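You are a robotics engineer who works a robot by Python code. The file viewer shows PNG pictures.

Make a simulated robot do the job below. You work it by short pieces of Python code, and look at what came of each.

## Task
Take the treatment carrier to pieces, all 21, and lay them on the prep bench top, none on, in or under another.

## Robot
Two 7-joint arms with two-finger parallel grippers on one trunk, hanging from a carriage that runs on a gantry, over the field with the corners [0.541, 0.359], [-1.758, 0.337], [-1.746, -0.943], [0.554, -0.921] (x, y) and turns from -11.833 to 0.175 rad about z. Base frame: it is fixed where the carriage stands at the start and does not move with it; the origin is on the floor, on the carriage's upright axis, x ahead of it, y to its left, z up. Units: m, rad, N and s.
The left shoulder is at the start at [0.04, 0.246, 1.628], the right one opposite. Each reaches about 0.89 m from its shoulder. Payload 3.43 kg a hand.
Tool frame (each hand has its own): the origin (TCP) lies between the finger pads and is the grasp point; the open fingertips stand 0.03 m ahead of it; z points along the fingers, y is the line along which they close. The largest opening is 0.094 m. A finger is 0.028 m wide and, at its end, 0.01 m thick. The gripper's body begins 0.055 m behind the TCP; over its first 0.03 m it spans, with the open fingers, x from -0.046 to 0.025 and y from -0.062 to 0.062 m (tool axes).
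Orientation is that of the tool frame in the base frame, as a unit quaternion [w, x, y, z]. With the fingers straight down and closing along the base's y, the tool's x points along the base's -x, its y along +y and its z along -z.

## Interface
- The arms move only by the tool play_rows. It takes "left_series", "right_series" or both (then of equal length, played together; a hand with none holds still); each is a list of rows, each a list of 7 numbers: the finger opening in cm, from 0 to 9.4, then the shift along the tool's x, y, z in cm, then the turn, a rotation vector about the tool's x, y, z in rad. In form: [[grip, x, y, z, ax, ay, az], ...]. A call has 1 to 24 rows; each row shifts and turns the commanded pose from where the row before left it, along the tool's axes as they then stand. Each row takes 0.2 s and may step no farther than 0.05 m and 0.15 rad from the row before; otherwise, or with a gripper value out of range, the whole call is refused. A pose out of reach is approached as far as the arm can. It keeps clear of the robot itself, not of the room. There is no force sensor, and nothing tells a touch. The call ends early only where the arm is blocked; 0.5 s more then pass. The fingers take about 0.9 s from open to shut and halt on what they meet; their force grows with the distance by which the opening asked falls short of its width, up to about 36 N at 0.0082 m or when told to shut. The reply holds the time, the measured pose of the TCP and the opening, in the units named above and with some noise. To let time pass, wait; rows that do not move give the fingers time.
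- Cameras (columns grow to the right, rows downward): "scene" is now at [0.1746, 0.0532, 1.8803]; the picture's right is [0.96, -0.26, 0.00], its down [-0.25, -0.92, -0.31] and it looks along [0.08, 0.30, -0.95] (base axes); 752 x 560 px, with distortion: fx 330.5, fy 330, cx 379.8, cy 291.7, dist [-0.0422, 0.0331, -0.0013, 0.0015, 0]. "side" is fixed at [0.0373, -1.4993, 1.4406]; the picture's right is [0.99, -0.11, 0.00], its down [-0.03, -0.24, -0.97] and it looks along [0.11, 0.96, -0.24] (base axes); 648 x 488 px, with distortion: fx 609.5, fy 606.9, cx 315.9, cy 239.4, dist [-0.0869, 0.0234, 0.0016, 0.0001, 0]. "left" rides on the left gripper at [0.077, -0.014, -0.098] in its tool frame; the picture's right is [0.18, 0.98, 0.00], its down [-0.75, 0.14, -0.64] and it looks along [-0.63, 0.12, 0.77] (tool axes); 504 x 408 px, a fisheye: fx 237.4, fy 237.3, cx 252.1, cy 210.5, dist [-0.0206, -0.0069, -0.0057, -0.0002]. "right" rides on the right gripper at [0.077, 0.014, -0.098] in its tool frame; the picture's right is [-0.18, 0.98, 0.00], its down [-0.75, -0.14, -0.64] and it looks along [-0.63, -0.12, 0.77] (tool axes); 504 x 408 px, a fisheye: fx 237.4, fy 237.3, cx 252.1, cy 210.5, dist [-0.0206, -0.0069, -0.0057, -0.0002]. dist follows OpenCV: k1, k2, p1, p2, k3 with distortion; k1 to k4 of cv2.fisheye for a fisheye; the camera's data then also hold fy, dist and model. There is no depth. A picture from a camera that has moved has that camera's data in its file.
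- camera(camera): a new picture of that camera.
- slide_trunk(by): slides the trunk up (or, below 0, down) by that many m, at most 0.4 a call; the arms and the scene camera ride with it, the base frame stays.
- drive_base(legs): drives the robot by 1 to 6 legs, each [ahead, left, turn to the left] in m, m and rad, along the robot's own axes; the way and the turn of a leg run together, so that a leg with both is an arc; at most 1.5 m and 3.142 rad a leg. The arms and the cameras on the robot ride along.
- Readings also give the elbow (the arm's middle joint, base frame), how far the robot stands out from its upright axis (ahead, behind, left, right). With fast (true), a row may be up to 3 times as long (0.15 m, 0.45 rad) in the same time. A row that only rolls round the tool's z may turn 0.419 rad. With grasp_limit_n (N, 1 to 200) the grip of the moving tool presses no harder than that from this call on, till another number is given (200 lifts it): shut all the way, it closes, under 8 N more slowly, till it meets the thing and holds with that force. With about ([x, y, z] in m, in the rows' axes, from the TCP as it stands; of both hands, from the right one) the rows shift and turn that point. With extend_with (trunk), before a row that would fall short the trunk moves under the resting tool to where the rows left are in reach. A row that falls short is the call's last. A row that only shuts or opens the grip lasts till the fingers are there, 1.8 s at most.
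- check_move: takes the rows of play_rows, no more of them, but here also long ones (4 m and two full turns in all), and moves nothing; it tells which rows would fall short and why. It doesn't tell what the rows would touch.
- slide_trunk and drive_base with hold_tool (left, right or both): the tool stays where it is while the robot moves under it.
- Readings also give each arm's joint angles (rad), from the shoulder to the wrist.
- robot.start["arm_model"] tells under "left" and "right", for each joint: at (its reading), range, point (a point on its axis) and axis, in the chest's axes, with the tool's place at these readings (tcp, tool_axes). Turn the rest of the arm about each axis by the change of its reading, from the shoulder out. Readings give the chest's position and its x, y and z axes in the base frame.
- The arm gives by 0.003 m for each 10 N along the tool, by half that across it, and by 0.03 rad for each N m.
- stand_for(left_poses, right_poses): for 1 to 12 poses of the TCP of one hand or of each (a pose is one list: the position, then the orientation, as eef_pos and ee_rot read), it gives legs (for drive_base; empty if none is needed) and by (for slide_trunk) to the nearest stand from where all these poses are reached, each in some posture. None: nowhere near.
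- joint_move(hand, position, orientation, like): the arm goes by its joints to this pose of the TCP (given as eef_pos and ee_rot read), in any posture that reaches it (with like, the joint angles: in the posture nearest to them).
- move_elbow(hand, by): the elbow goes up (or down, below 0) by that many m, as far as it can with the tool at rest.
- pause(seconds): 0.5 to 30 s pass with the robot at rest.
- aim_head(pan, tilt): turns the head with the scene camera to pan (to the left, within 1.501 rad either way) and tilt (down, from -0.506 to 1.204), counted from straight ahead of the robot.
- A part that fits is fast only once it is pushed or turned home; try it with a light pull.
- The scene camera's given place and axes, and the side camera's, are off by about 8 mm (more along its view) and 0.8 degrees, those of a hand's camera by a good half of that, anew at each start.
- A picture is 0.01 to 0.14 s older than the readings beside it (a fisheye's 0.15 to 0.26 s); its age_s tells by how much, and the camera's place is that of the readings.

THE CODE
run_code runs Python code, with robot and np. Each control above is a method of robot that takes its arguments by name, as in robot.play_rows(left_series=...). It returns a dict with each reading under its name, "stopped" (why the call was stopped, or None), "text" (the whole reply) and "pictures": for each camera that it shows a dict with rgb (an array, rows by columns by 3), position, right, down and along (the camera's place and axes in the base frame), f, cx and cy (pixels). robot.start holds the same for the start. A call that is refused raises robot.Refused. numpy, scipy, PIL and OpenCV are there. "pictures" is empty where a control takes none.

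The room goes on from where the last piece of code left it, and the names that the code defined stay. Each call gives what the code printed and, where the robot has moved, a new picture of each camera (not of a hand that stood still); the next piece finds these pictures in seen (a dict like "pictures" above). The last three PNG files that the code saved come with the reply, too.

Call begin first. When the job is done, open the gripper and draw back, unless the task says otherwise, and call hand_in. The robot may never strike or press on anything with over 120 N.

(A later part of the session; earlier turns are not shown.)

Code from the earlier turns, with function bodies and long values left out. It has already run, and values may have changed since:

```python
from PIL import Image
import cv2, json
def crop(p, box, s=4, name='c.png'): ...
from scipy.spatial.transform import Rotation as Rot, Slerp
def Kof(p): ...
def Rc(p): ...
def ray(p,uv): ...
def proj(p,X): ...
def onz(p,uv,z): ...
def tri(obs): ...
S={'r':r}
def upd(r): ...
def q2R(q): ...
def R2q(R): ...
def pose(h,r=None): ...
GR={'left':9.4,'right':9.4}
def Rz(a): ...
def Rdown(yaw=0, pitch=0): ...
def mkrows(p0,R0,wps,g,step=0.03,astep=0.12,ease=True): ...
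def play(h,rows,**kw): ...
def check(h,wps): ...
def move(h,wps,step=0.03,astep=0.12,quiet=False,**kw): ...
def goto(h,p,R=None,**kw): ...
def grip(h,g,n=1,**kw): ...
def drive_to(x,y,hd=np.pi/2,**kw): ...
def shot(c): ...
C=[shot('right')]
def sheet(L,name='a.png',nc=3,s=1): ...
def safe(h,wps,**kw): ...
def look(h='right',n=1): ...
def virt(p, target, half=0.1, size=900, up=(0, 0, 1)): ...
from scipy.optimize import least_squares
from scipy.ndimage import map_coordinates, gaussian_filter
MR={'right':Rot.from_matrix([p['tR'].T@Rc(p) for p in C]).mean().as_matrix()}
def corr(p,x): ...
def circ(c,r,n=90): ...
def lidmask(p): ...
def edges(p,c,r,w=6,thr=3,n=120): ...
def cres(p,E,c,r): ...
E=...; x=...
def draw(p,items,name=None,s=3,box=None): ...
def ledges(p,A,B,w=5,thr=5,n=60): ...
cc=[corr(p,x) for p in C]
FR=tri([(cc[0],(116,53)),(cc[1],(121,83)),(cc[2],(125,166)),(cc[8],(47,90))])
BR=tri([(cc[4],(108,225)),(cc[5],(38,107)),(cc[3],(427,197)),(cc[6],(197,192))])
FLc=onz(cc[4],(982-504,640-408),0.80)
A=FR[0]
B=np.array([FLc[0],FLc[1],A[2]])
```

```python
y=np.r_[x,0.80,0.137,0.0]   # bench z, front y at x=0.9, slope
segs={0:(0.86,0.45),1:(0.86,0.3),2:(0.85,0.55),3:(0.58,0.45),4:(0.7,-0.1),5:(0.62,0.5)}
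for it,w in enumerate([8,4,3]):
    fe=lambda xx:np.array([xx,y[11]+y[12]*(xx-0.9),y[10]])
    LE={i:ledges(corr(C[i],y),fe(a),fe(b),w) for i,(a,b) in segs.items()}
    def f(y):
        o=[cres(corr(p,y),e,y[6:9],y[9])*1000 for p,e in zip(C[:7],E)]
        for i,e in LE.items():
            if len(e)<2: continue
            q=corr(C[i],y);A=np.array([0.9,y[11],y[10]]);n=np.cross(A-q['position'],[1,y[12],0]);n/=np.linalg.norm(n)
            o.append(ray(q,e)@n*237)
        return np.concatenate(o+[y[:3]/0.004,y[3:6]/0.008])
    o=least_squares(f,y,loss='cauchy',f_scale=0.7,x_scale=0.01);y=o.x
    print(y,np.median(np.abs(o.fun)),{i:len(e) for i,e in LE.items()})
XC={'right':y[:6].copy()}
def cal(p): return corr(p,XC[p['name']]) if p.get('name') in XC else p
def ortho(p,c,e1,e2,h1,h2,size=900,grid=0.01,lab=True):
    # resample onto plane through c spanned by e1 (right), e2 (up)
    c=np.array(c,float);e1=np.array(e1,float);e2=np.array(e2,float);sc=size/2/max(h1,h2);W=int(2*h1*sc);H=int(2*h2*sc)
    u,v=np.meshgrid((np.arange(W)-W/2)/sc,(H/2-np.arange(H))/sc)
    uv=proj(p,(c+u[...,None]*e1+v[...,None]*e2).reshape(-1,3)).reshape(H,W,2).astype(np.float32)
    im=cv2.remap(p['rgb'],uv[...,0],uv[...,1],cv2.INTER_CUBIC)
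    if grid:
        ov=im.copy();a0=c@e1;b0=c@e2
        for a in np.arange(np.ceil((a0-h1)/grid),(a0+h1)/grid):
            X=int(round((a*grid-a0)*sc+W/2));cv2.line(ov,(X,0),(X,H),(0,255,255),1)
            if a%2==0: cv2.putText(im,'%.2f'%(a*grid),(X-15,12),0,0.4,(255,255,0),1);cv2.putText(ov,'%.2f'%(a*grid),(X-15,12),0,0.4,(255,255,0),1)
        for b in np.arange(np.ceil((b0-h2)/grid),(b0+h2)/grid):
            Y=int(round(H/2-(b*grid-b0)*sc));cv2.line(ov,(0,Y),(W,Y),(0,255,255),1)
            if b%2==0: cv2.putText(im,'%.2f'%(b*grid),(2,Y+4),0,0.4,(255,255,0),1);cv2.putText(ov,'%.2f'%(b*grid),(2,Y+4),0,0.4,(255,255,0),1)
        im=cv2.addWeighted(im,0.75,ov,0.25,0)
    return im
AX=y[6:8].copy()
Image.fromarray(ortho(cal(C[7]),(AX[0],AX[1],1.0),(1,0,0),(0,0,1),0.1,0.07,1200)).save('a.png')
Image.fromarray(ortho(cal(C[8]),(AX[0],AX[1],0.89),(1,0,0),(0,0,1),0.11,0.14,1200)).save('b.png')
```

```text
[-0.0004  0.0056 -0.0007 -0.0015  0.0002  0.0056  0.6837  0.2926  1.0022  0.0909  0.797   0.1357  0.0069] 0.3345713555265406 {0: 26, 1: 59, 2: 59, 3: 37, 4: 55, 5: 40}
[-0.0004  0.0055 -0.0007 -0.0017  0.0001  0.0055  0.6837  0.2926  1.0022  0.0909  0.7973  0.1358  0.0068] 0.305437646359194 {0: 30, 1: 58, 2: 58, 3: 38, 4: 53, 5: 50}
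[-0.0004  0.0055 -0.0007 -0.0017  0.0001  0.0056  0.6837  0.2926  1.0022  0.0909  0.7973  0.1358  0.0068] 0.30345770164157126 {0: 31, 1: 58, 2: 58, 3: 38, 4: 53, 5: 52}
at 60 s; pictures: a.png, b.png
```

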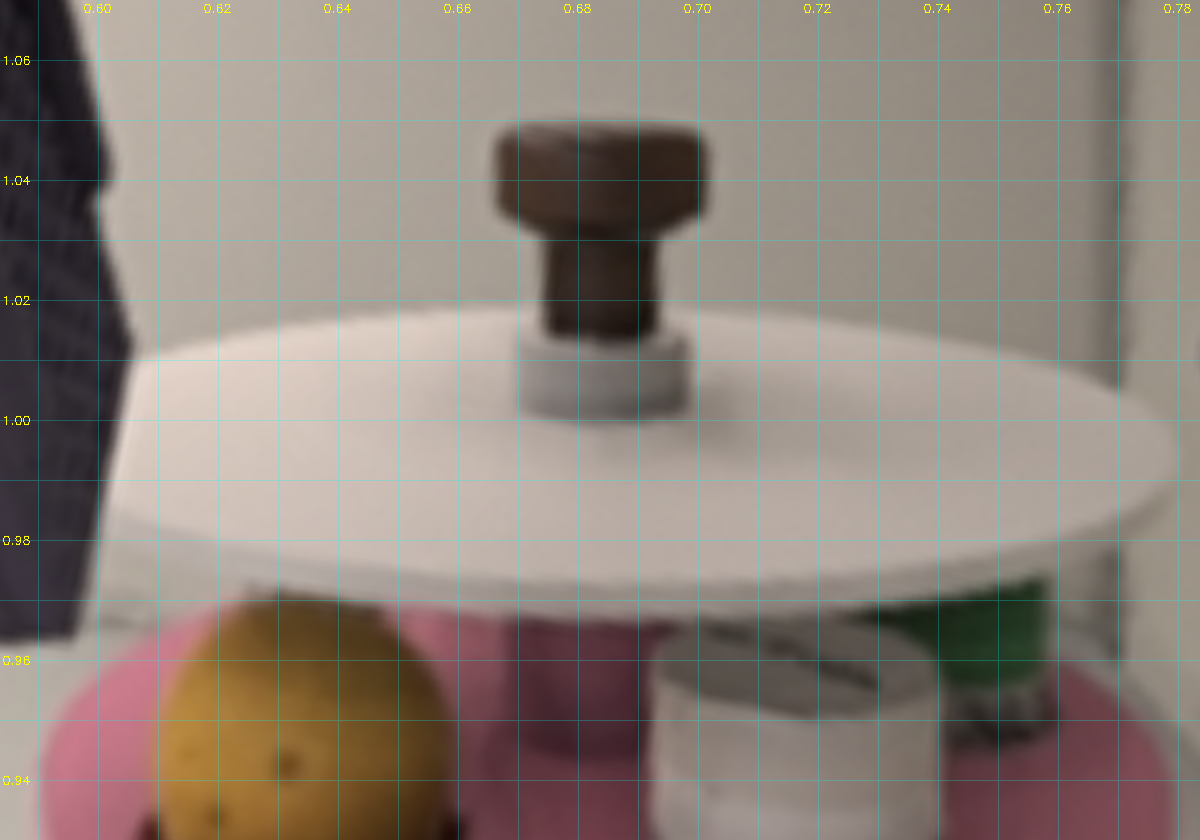

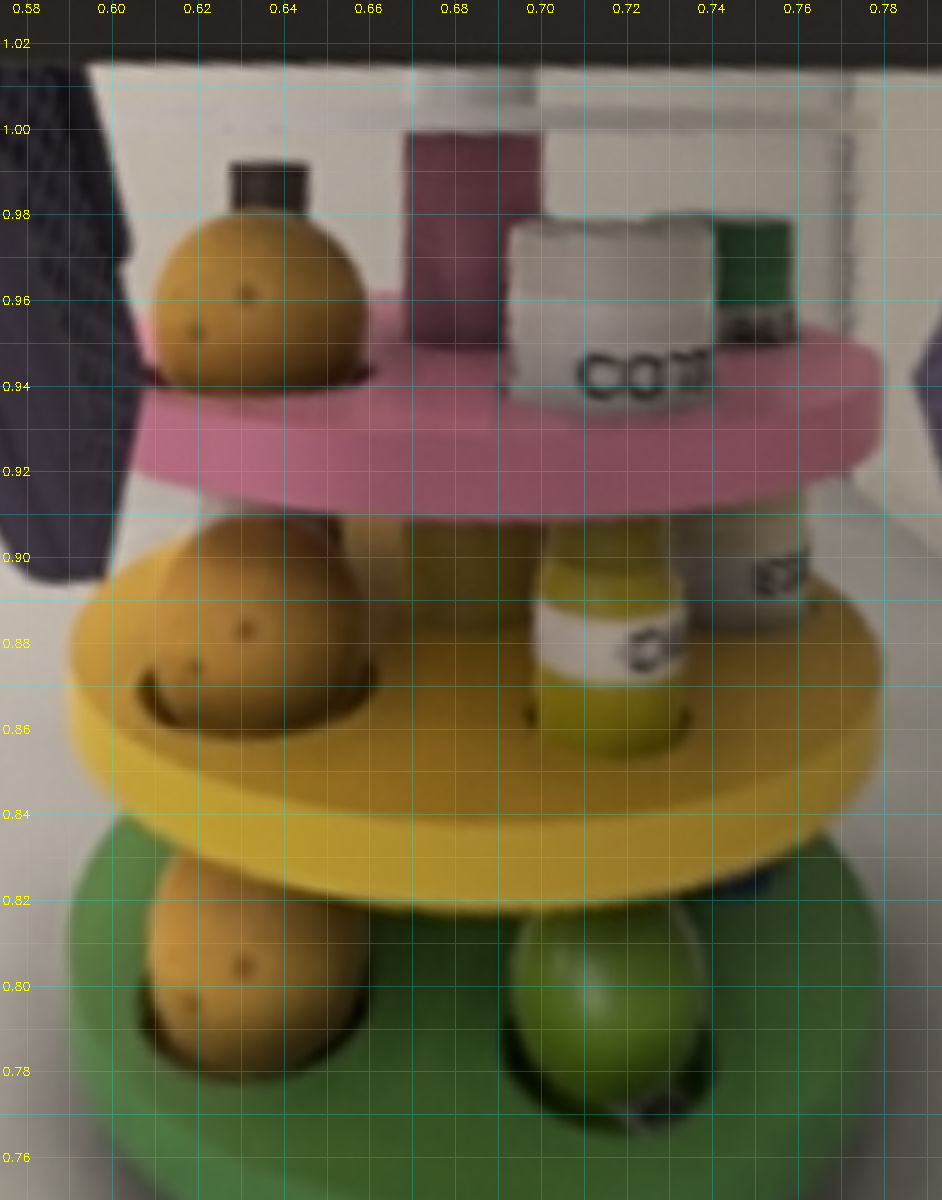

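```python
# which is less noisy: camera place or eef reading?
mp=np.mean([p['tR'].T@(p['position']-p['tp']) for p in C],0)
def fromtcp(p):
    q=dict(p);q['position']=p['tp']+p['tR']@mp;q['right'],q['down'],q['along']=(p['tR']@MR['right']).T;return q
for nm,L in (('cam',C),('tcp',[fromtcp(p) for p in C])):
    f=lambda x:np.concatenate([cres(corr(p,x),e,x[6:9],x[9])*1000 for p,e in zip(L[:7],E)]+[x[:3]/0.004,x[3:6]/0.008])
    o=least_squares(f,y[:10],loss='cauchy',f_scale=0.7,x_scale=0.01);print(nm,o.x,np.median(np.abs(o.fun)))
safe('right',[((0.685,0.10,1.10),Rdown(0,30)),((0.685,0.14,1.12),Rdown(0,0))])
safe('left',[((0.17,0.30,1.15),Rdown()),((0.17,0.14,1.12),Rdown())])
drive_to(0.42,-0.16)
print(S['r']['text'])
```

```text
cam [-0.0003  0.0054 -0.0006 -0.0023 -0.0003  0.0053  0.6837  0.2926  1.0022  0.0909] 0.4748609836465051
tcp [-0.0013  0.0051 -0.0004 -0.0011  0.0012  0.0119  0.6839  0.2926  1.0012  0.091 ] 0.3382248310332264
right at [0.6821 0.1391 1.1195] err mm [-2.9 -0.9 -0.5] deg [-0.2 -0.5  0.1] open 0.0938
left at [0.1703 0.1409 1.121 ] err mm [0.3 0.9 1. ] deg [ 0.1  0.1 -0.2] open 0.0941
base [0.4181, -0.1559, 1.57] None
time: 68.5
left_eef_pos: [0.1762, 0.2616, 1.1225]
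left_ee_rot: [0.0, -0.704, 0.711, 0.0]
left_opening: 0.0941
left_joint angles: [-0.047, 0.01, -0.021, 1.782, 0.051, -1.735, -0.037]
left_elbow: [0.1698, -0.1024, 1.2832]
right_eef_pos: [0.6873, 0.2547, 1.1196]
right_ee_rot: [0.003, -0.704, 0.71, -0.002]
right_opening: 0.0938
right_joint angles: [-0.063, 0.005, 0.045, 1.792, 0.012, -1.728, -0.051]
right_elbow: [0.6669, -0.1107, 1.2839]
trunk travel left (down, up): [-0.776, 0.005]
robot x, y, heading: [0.4181, -0.1559, 1.57]
stands out: [0.463, 0.094, 0.307, 0.33]
chest position: [0.4192, -0.1567, 1.6224]
chest axes: [[0.0025, 1.0, 0.0001], [-1.0, 0.0025, 0.0], [0.0, -0.0001, 1.0]]
head pan, tilt: [-0.202, 1.002]
at 68 s; pictures: scene, right, left, side
```

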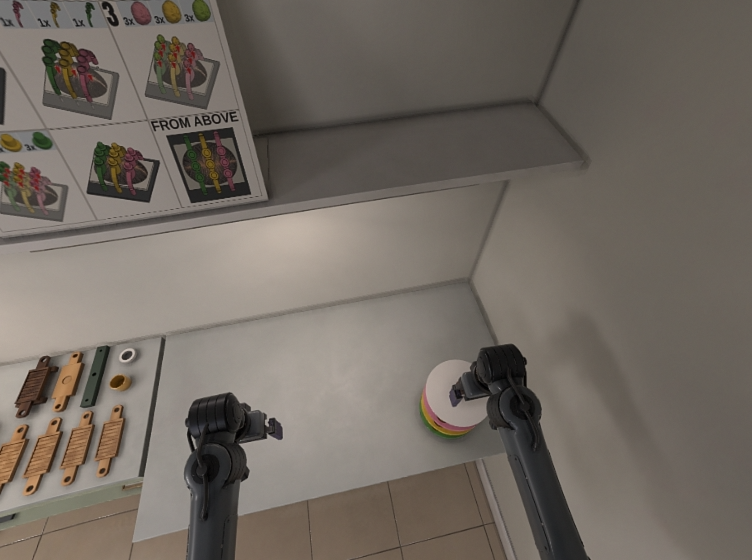

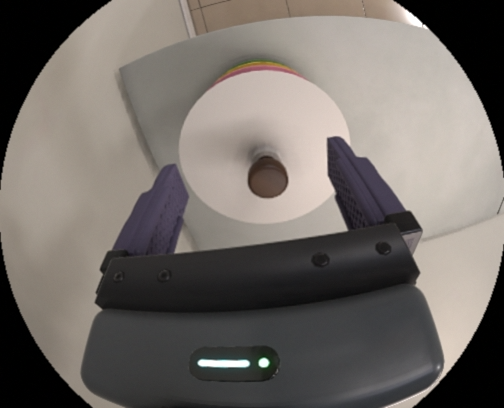

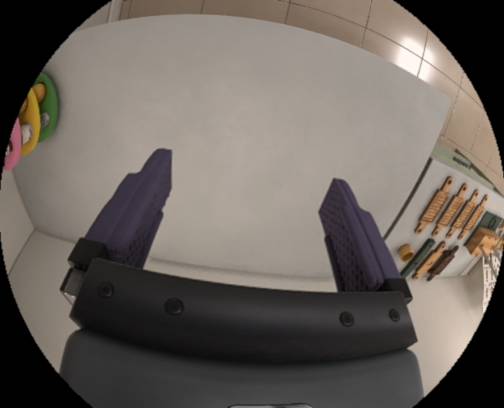

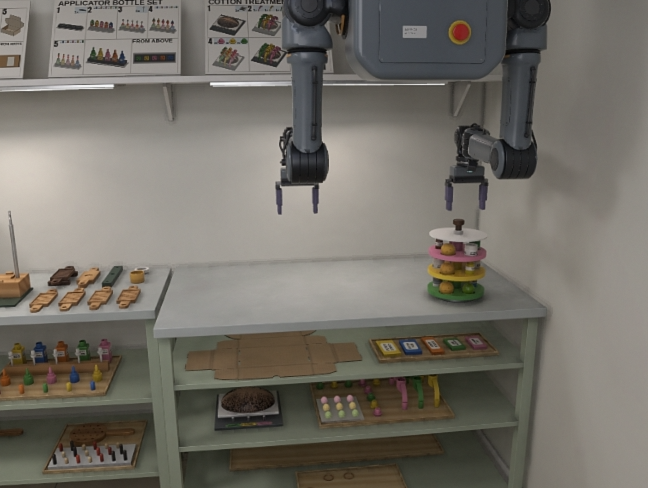

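```python
CT=[fromtcp(p) for p in C]
def f(y):
    o=[cres(corr(p,y),e,y[6:9],y[9])*1000 for p,e in zip(CT[:7],E)]
    for i,e in LE.items():
        q=corr(CT[i],y);A=np.array([0.9,y[11],y[10]]);n=np.cross(A-q['position'],[1,y[12],0]);n/=np.linalg.norm(n)
        o.append(ray(q,e)@n*237)
    return np.concatenate(o+[y[:3]/0.004,y[3:6]/0.008])
o=least_squares(f,y,loss='cauchy',f_scale=0.5,x_scale=0.01);y=o.x;print(y,np.median(np.abs(o.fun)))
MOUNT={'right':(mp+MR['right']@y[:3],MR['right']@Rot.from_rotvec(y[3:6]).as_matrix())}
print(MOUNT)
def cal(p):
    if p.get('name') not in MOUNT: return p
    t,R=MOUNT[p['name']];q=dict(p);q['position']=p['tp']+p['tR']@t;q['right'],q['down'],q['along']=(p['tR']@R).T;return q
def fitcirc(p,c,r,ws=(8,4,2.5),free_r=False,thr=8):
    c=np.array(c,float)
    for w in ws:
        e=edges(p,c,r,w,thr=thr)
        o=least_squares(lambda v:cres(p,e,[v[0],v[1],c[2]],v[2] if free_r else r)*1000,[c[0],c[1],r],loss='cauchy',f_scale=0.5,x_scale=0.01)
        c[:2]=o.x[:2];r=o.x[2] if free_r else r
    return c,r,np.median(np.abs(o.fun)),len(e)
p=cal(look());print(fitcirc(p,y[6:9],y[9],free_r=True))
for i in range(3):
    goto('right',(0.684,0.2926,1.10),Rdown())
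p=cal(look());print(fitcirc(p,y[6:9],y[9],free_r=True),pose('right')[0])
```

```text
[ 0.0006  0.0053 -0.0004 -0.0001 -0.0054  0.0085  0.6839  0.2927  1.001   0.091   0.7906  0.1322 -0.0001] 0.36963348952140374
{'right': (array([ 0.0733,  0.0145, -0.1011]), array([[-0.1946, -0.7513, -0.6307],
       [ 0.9809, -0.1504, -0.1236],
       [-0.002 , -0.6427,  0.7661]]))}
(array([0.6821, 0.2943, 1.001 ]), np.float64(0.09121093840459839), np.float64(0.23774289174416374), 107)
right at [0.6862 0.2914 1.1002] err mm [ 2.2 -1.2  0.2] deg [0.1 0.1 0. ] open 0.0938
right at [0.6832 0.2918 1.0993] err mm [-0.8 -0.8 -0.7] deg [0.2 0.1 0. ] open 0.0938
right at [0.6853 0.2932 1.1007] err mm [1.3 0.6 0.7] deg [-0.4 -0.2 -0.1] open 0.0938
(array([0.6833, 0.2934, 1.001 ]), np.float64(0.09125760422902918), np.float64(0.2374842167645469), 109) [0.6853 0.2933 1.1007]
at 72 s; pictures: scene, right, side
```

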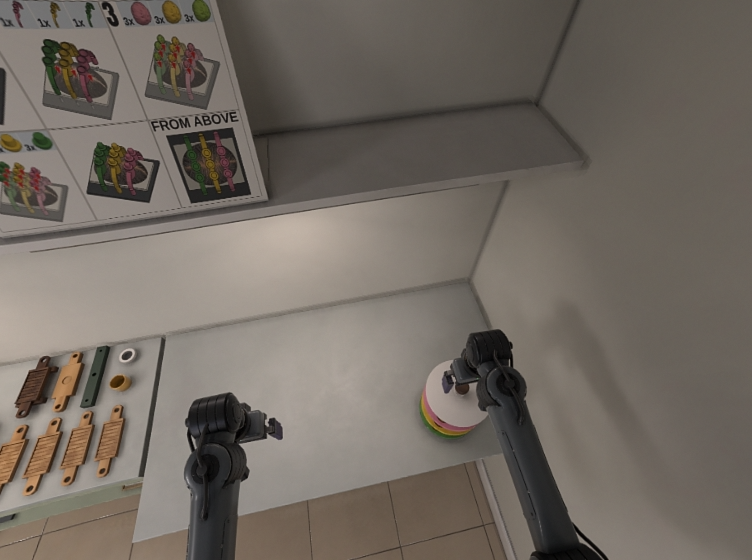

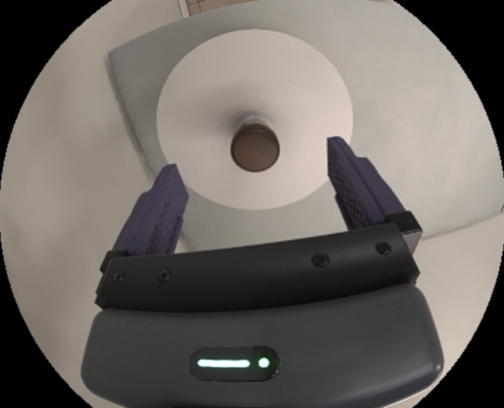

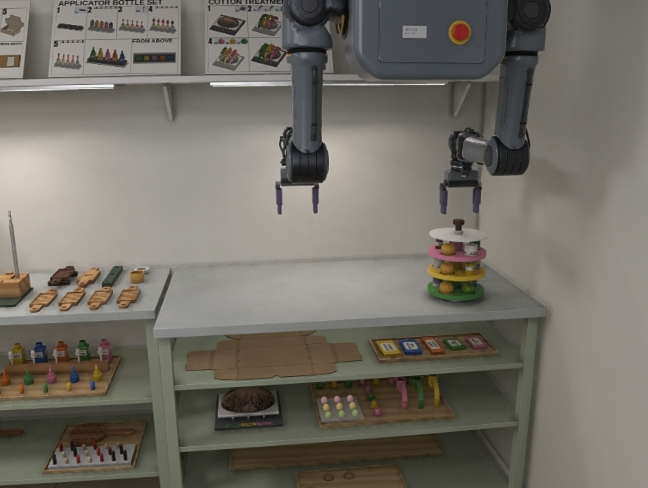

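```python
CMD={}
def sync(h=None):
    for k in ([h] if h else ['left','right']): CMD[k]=pose(k)
sync()
CMD['right']=(np.array([0.6848,0.2928,1.1003]),Rdown())
def check(h,wps):
    p0,R0=CMD[h];rows=mkrows(p0,R0,wps,GR[h],step=0.1,astep=0.4,ease=False)
    return robot.check_move(**{h+'_series':rows})
def move(h,wps,step=0.03,astep=0.12,quiet=False,alpha=0.3,**kw):
    p0,R0=CMD[h]
    r=play(h,mkrows(p0,R0,wps,GR[h],step,astep),**kw)
    p,R=pose(h);R1=[w[1] for w in wps if w[1] is not None];R1=R1[-1] if R1 else R0
    p1=np.array(wps[-1][0],float);e=p-p1;ea=Rot.from_matrix(R@R1.T).as_rotvec()
    CMD[h]=(p1+alpha*e,Rot.from_rotvec(alpha*ea).as_matrix()@R1)
    short='out of reach' in r['text'] or 'short' in r['text']
    if not quiet or r['stopped'] or np.linalg.norm(e)>0.003: print(h,'at',p,'err mm',np.round(e*1000,1),'deg',np.round(np.degrees(ea),1),'open',r[h+'_opening'])
    if r['stopped'] or short:
        sync(h);print(r['text']);raise RuntimeError('stopped: '+str(r['stopped']))
    return r
def trunk(z,hold=None):
    by=z-S['r']['chest position'][2];kw={'hold_tool':hold} if hold else {}
    r=upd(robot.slide_trunk(by=float(by),**kw));sync();print('chest',r['chest position'],r['stopped'],[l for l in r['text'].split('\n') if 'reach' in l]);return r
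_dt=drive_to
def drive_to(*a,**k):
    r=_dt(*a,**k);sync();return r
trunk(1.58,hold='right')
CL=[]
for p,R in [((0.42,0.28,1.08),Rdown(-70,10)),((0.50,0.29,1.07),Rdown(-90,15)),((0.52,0.22,1.05),Rdown(-60,25)),((0.50,0.29,1.0),Rdown(-90,30))]:
    safe('left',[(p,R)]);CL.append(look('left',3))
print(S['r']['text'])
Image.fromarray(virt(CL[-1],(0.685,0.29,0.93),0.15)['rgb']).save('a.png')
```

```text
chest [0.4205, -0.1549, 1.5958] None ['right hand out of reach, approached as far as the arm can: row 1']
left at [0.4178 0.2798 1.0772] err mm [-2.2 -0.2 -2.8] deg [ 0.3 -0.1 -0.2] open 0.0941
left at [0.4995 0.29   1.0703] err mm [-0.5  0.   0.3] deg [0.1 0.2 0.2] open 0.0941
left at [0.5185 0.2181 1.0508] err mm [-1.5 -1.9  0.8] deg [-0.2 -0.1 -0.2] open 0.0941
left at [0.5003 0.2882 1.0011] err mm [ 0.3 -1.8  1.1] deg [ 0.  -0.1 -0.1] open 0.0941
time: 83.6
left_eef_pos: [0.5003, 0.2884, 1.0013]
left_ee_rot: [0.259, 0.001, 0.966, 0.001]
left_opening: 0.0941
left_joint angles: [0.442, -0.03, -0.646, 0.916, -0.899, -0.691, -0.126]
left_elbow: [0.2019, 0.0495, 1.2992]
right_eef_pos: [0.6852, 0.2933, 1.1006]
right_ee_rot: [-0.001, -0.707, 0.708, -0.004]
right_opening: 0.0938
right_joint angles: [0.058, 0.005, 0.038, 1.695, -0.007, -1.759, -0.033]
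right_elbow: [0.6701, -0.064, 1.2538]
trunk travel left (down, up): [-0.746, 0.035]
robot x, y, heading: [0.4181, -0.1554, 1.57]
stands out: [0.507, 0.094, 0.314, 0.326]
chest position: [0.4192, -0.1568, 1.5929]
chest axes: [[0.0025, 1.0, 0.0], [-1.0, 0.0025, 0.0], [0.0, 0.0, 1.0]]
head pan, tilt: [-0.202, 1.002]
at 84 s; pictures: scene, left, side, a.png
```

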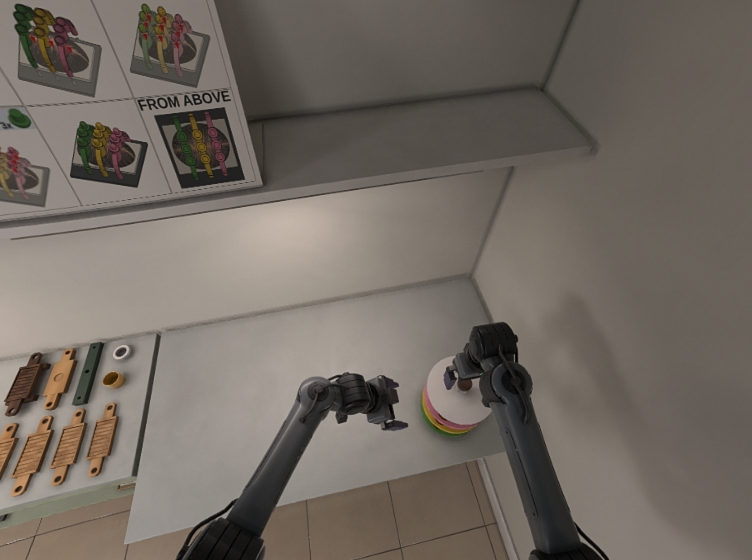

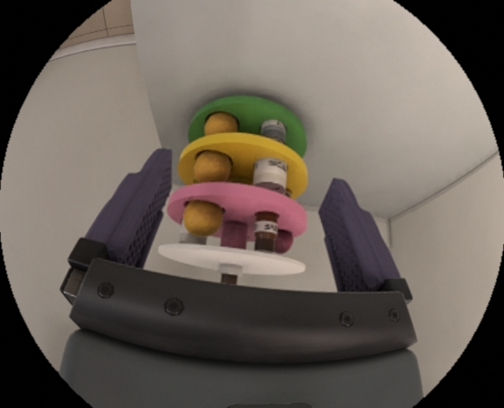

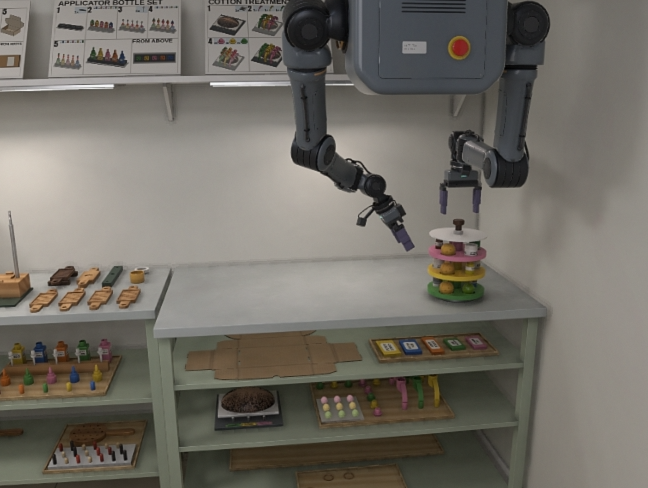

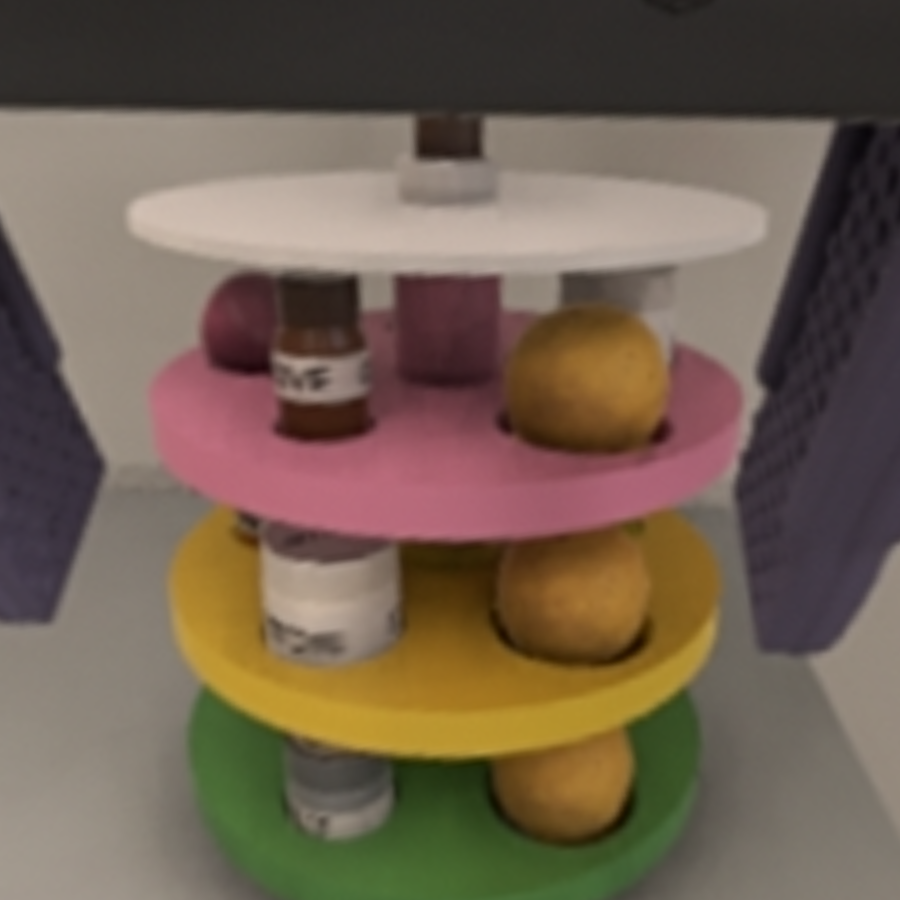

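```python
safe('left',[((0.50,0.29,1.03),Rdown(-90,42))]);CL.append(look('left',3))
mpl=np.mean([p['tR'].T@(p['position']-p['tp']) for p in CL],0);MRl=Rot.from_matrix([p['tR'].T@Rc(p) for p in CL]).mean().as_matrix()
MOUNT['left']=(mpl,MRl);print(mpl)
CLT=[cal(p) for p in CL]
LC=np.array([0.6836,0.293,1.0015])
xl=np.zeros(6)
for w in (9,5,3):
    EL=[edges(corr(p,xl),LC,0.091,w,thr=8) for p in CLT]
    def f(v):
        o=[]
        for p,e in zip(CLT,EL):
            U=proj(corr(p,v),circ(LC,0.091,1500));o.append(np.linalg.norm(e[:,None]-U[None],axis=2).min(1))
        return np.concatenate(o+[v[:3]/0.003,v[3:]/0.006])
    o=least_squares(f,xl,loss='cauchy',f_scale=0.7,x_scale=0.01,diff_step=None);xl=o.x;print(xl,np.median(np.abs(o.fun)))
sheet([draw(corr(p,xl),[(circ(LC,0.091),(255,0,0)),(circ([LC[0],LC[1],0.952],0.09),(0,0,255)),(circ([LC[0],LC[1],0.828],0.09),(0,0,255))],s=2,box=(130,0,380,300)) for p in CLT])
```

```text
left at [0.5008 0.2894 1.0293] err mm [ 0.8 -0.6 -0.7] deg [-0.1  0.3 -0. ] open 0.0941
[ 0.077  -0.0155 -0.0968]
[ 0.0025  0.0027  0.0099  0.0268 -0.0004 -0.0052] 0.5212057917811697
[ 0.0013  0.0027  0.0098  0.0276  0.0039 -0.0071] 0.45416060147742665
[ 0.0008  0.0026  0.0094  0.0273  0.0051 -0.0074] 0.45094314706312627
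at 85 s; pictures: scene, left, side, a.png
```

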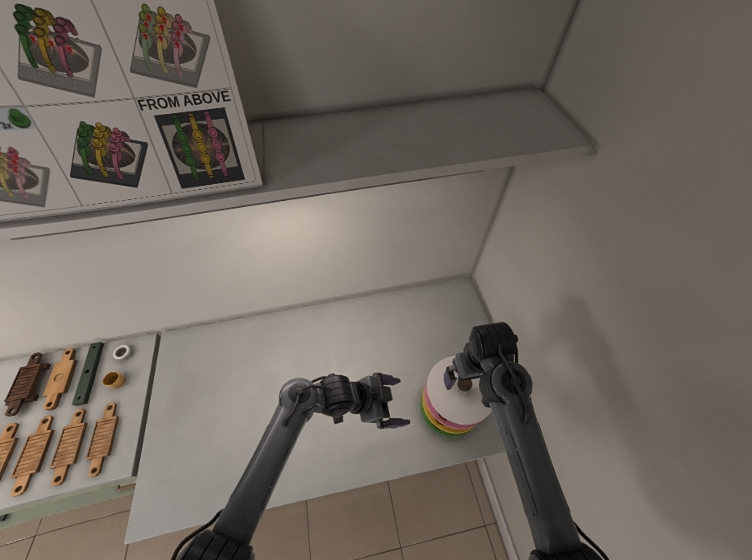

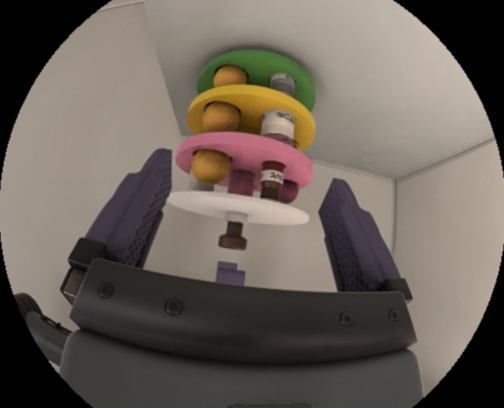

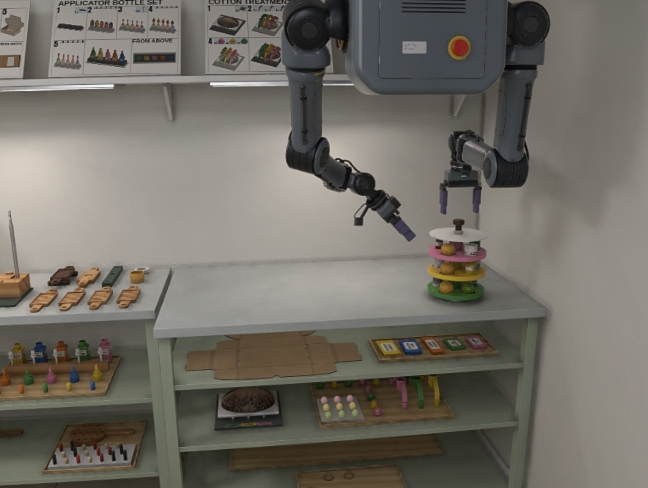

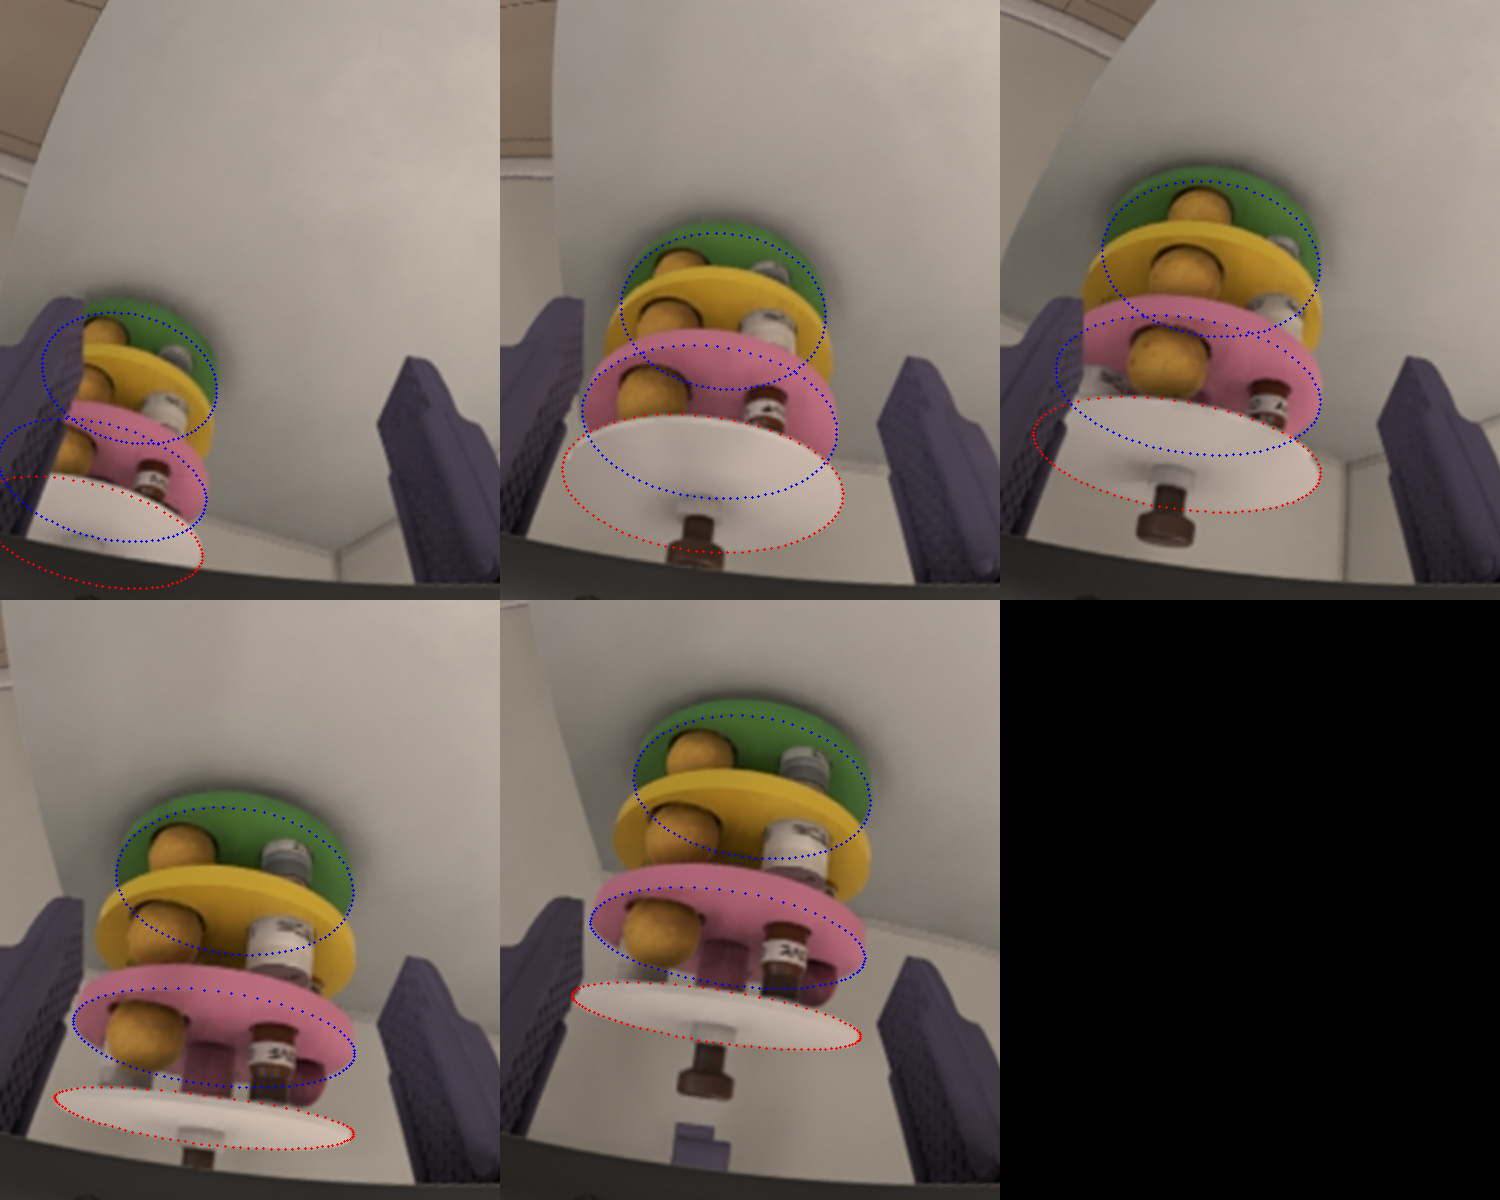

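```python
MOUNT['left']=(mpl+MRl@xl[:3],MRl@Rot.from_rotvec(xl[3:6]).as_matrix())
AX=np.array([0.6836,0.2930])
grip('right',6.0)
safe('right',[((AX[0],AX[1],1.10),Rdown(-90))],astep=0.14)
safe('right',[((AX[0],AX[1],1.049),Rdown(-90))],step=0.012)
def sideL(name=None,z=0.96,h1=0.11,h2=0.13,size=900,n=2,grid=0.01,c=None):
    p=cal(look('left',n));c=AX if c is None else c
    im=ortho(p,(c[0],c[1],z),(0,-1,0),(0,0,1),h1,h2,size,grid)
    if name: Image.fromarray(im).save(name)
    return im
I0=sideL('a.png')
```

```text
right grip 6.0 -> 0.0603
right at [0.6829 0.2931 1.0998] err mm [-0.7  0.1 -0.2] deg [ 0.1  0.  -0. ] open 0.0603
right at [0.6825 0.2933 1.0492] err mm [-1.1  0.3  0.2] deg [-0.   0.1  0.1] open 0.0603
at 91 s; pictures: scene, right, side, a.png
```

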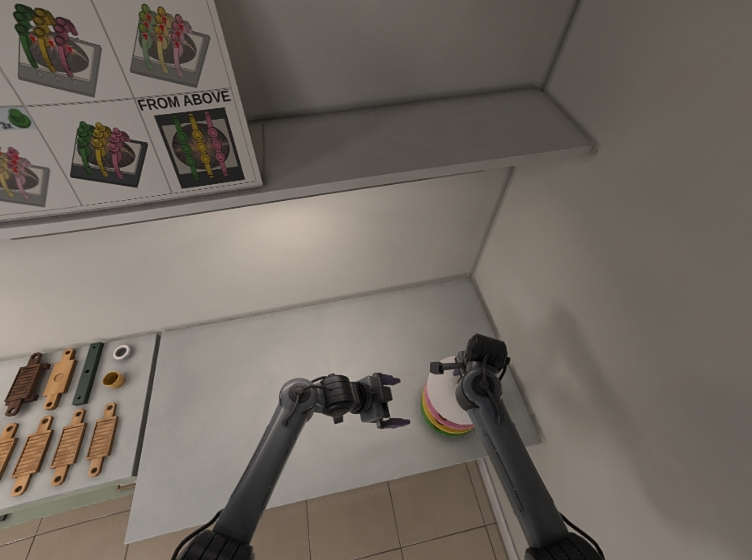

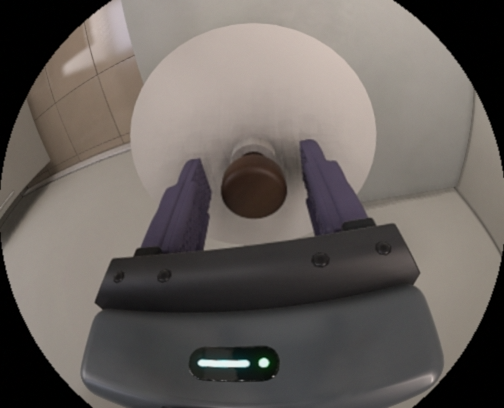

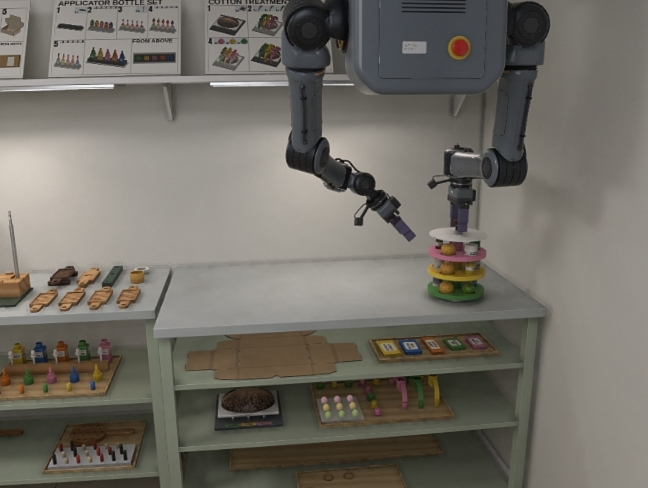

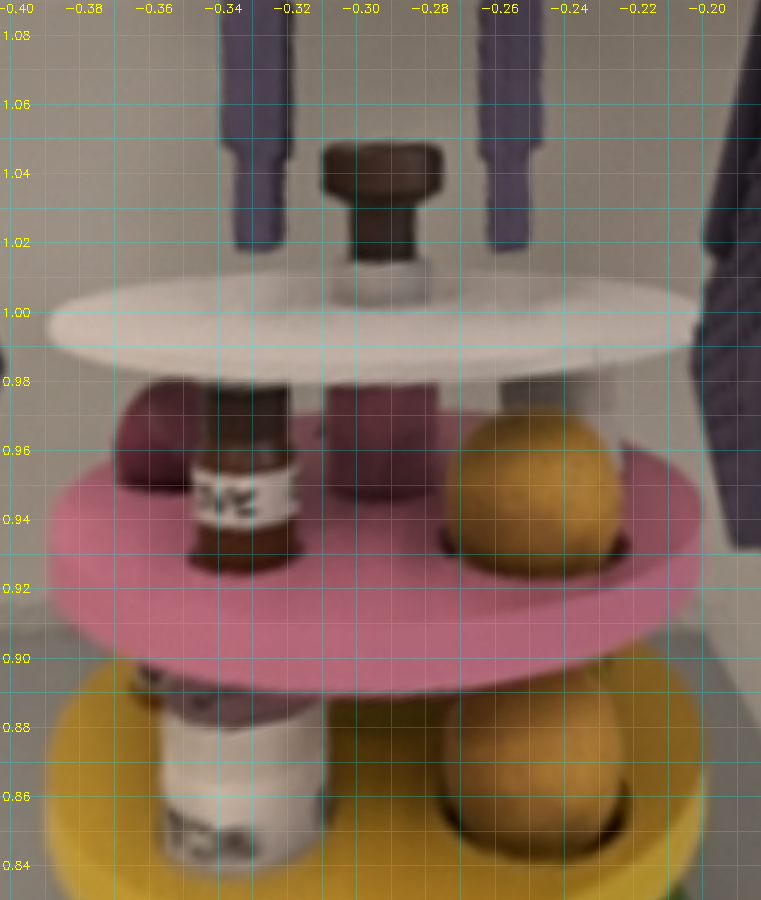

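```python
grip('right',0,grasp_limit_n=7)
print(pose('right')[0])
I1=sideL()
goto('right',(AX[0],AX[1],1.053),None,step=0.002,alpha=0)
I2=sideL()
sheet([I1,I2],nc=2)
```

```text
right grip 0 -> 0.035
[0.6828 0.2936 1.0491]
right at [0.6829 0.2935 1.0492] err mm [-0.7  0.5 -3.8] deg [0.1 0.1 0.1] open 0.035
at 96 s; pictures: scene, right, side, a.png
```

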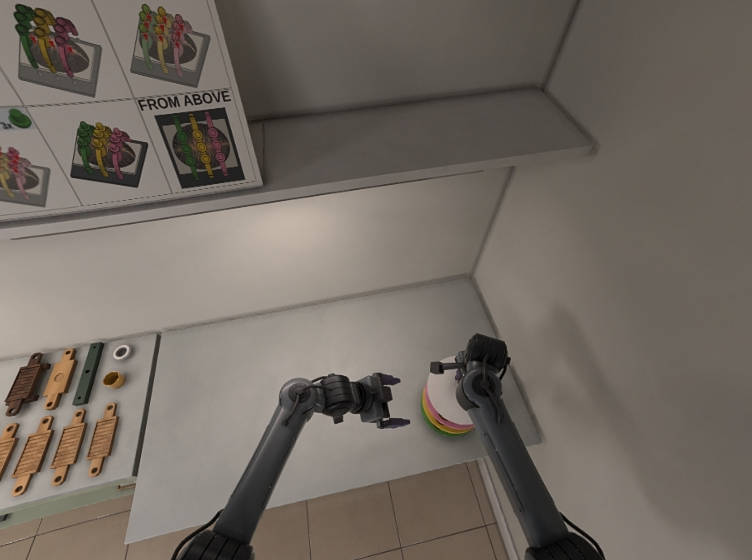

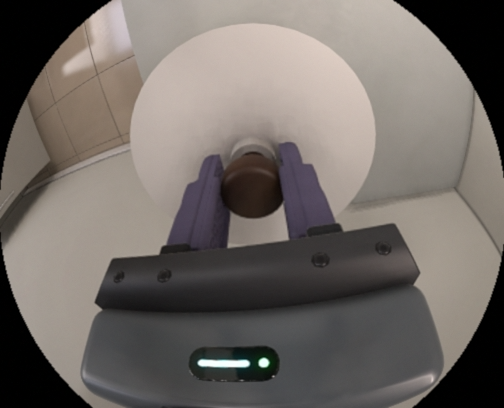

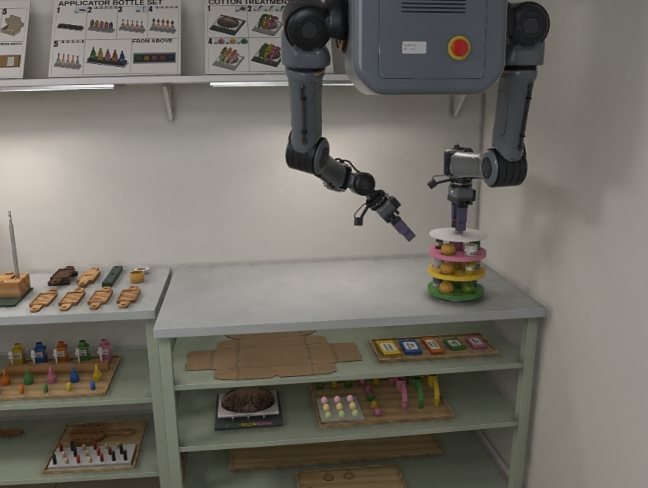

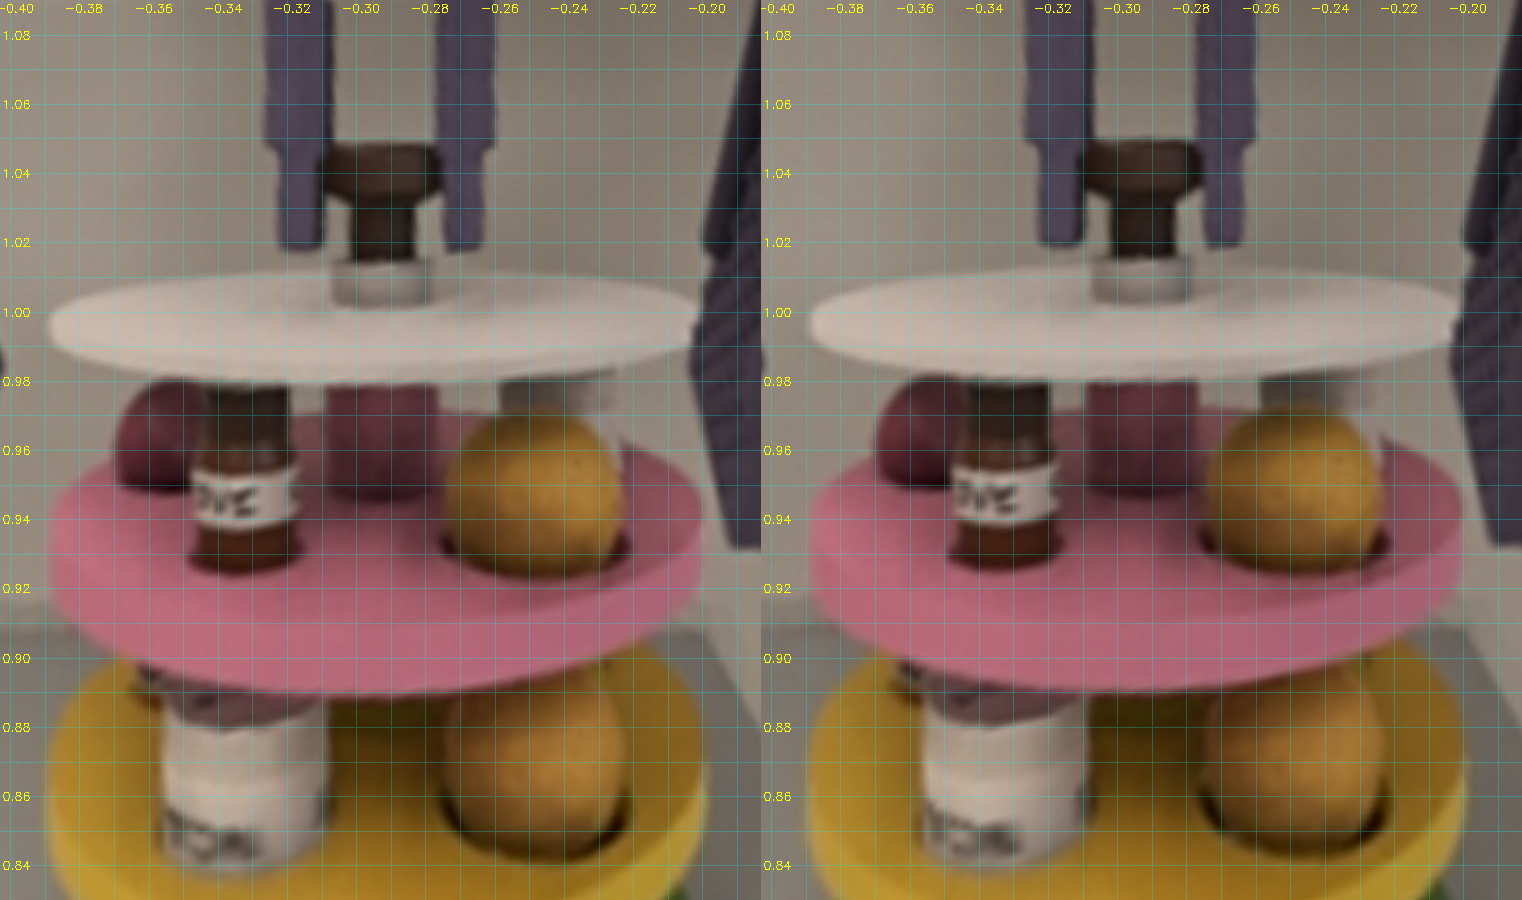

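```python
goto('right',(AX[0],AX[1],1.0495),None,step=0.002,alpha=0)
I1=sideL(z=0.92,h2=0.16);R1=look()
goto('right',(AX[0],AX[1],1.0495),Rdown(-70),astep=0.05,alpha=0)
I2=sideL(z=0.92,h2=0.16);R2=look()
sheet([I1,I2],nc=2)
sheet([cv2.resize(p['rgb'][120:240,190:320],None,fx=5,fy=5,interpolation=cv2.INTER_CUBIC) for p in (R1,R2)],'b.png',nc=2)
```

```text
right at [0.6829 0.2935 1.0494] err mm [-0.7  0.5 -0.1] deg [-0.   0.1  0.1] open 0.035
right at [0.6843 0.2936 1.0493] err mm [ 0.7  0.6 -0.2] deg [-0.   0.1 -0.3] open 0.035
at 100 s; pictures: scene, right, side, a.png, b.png
```

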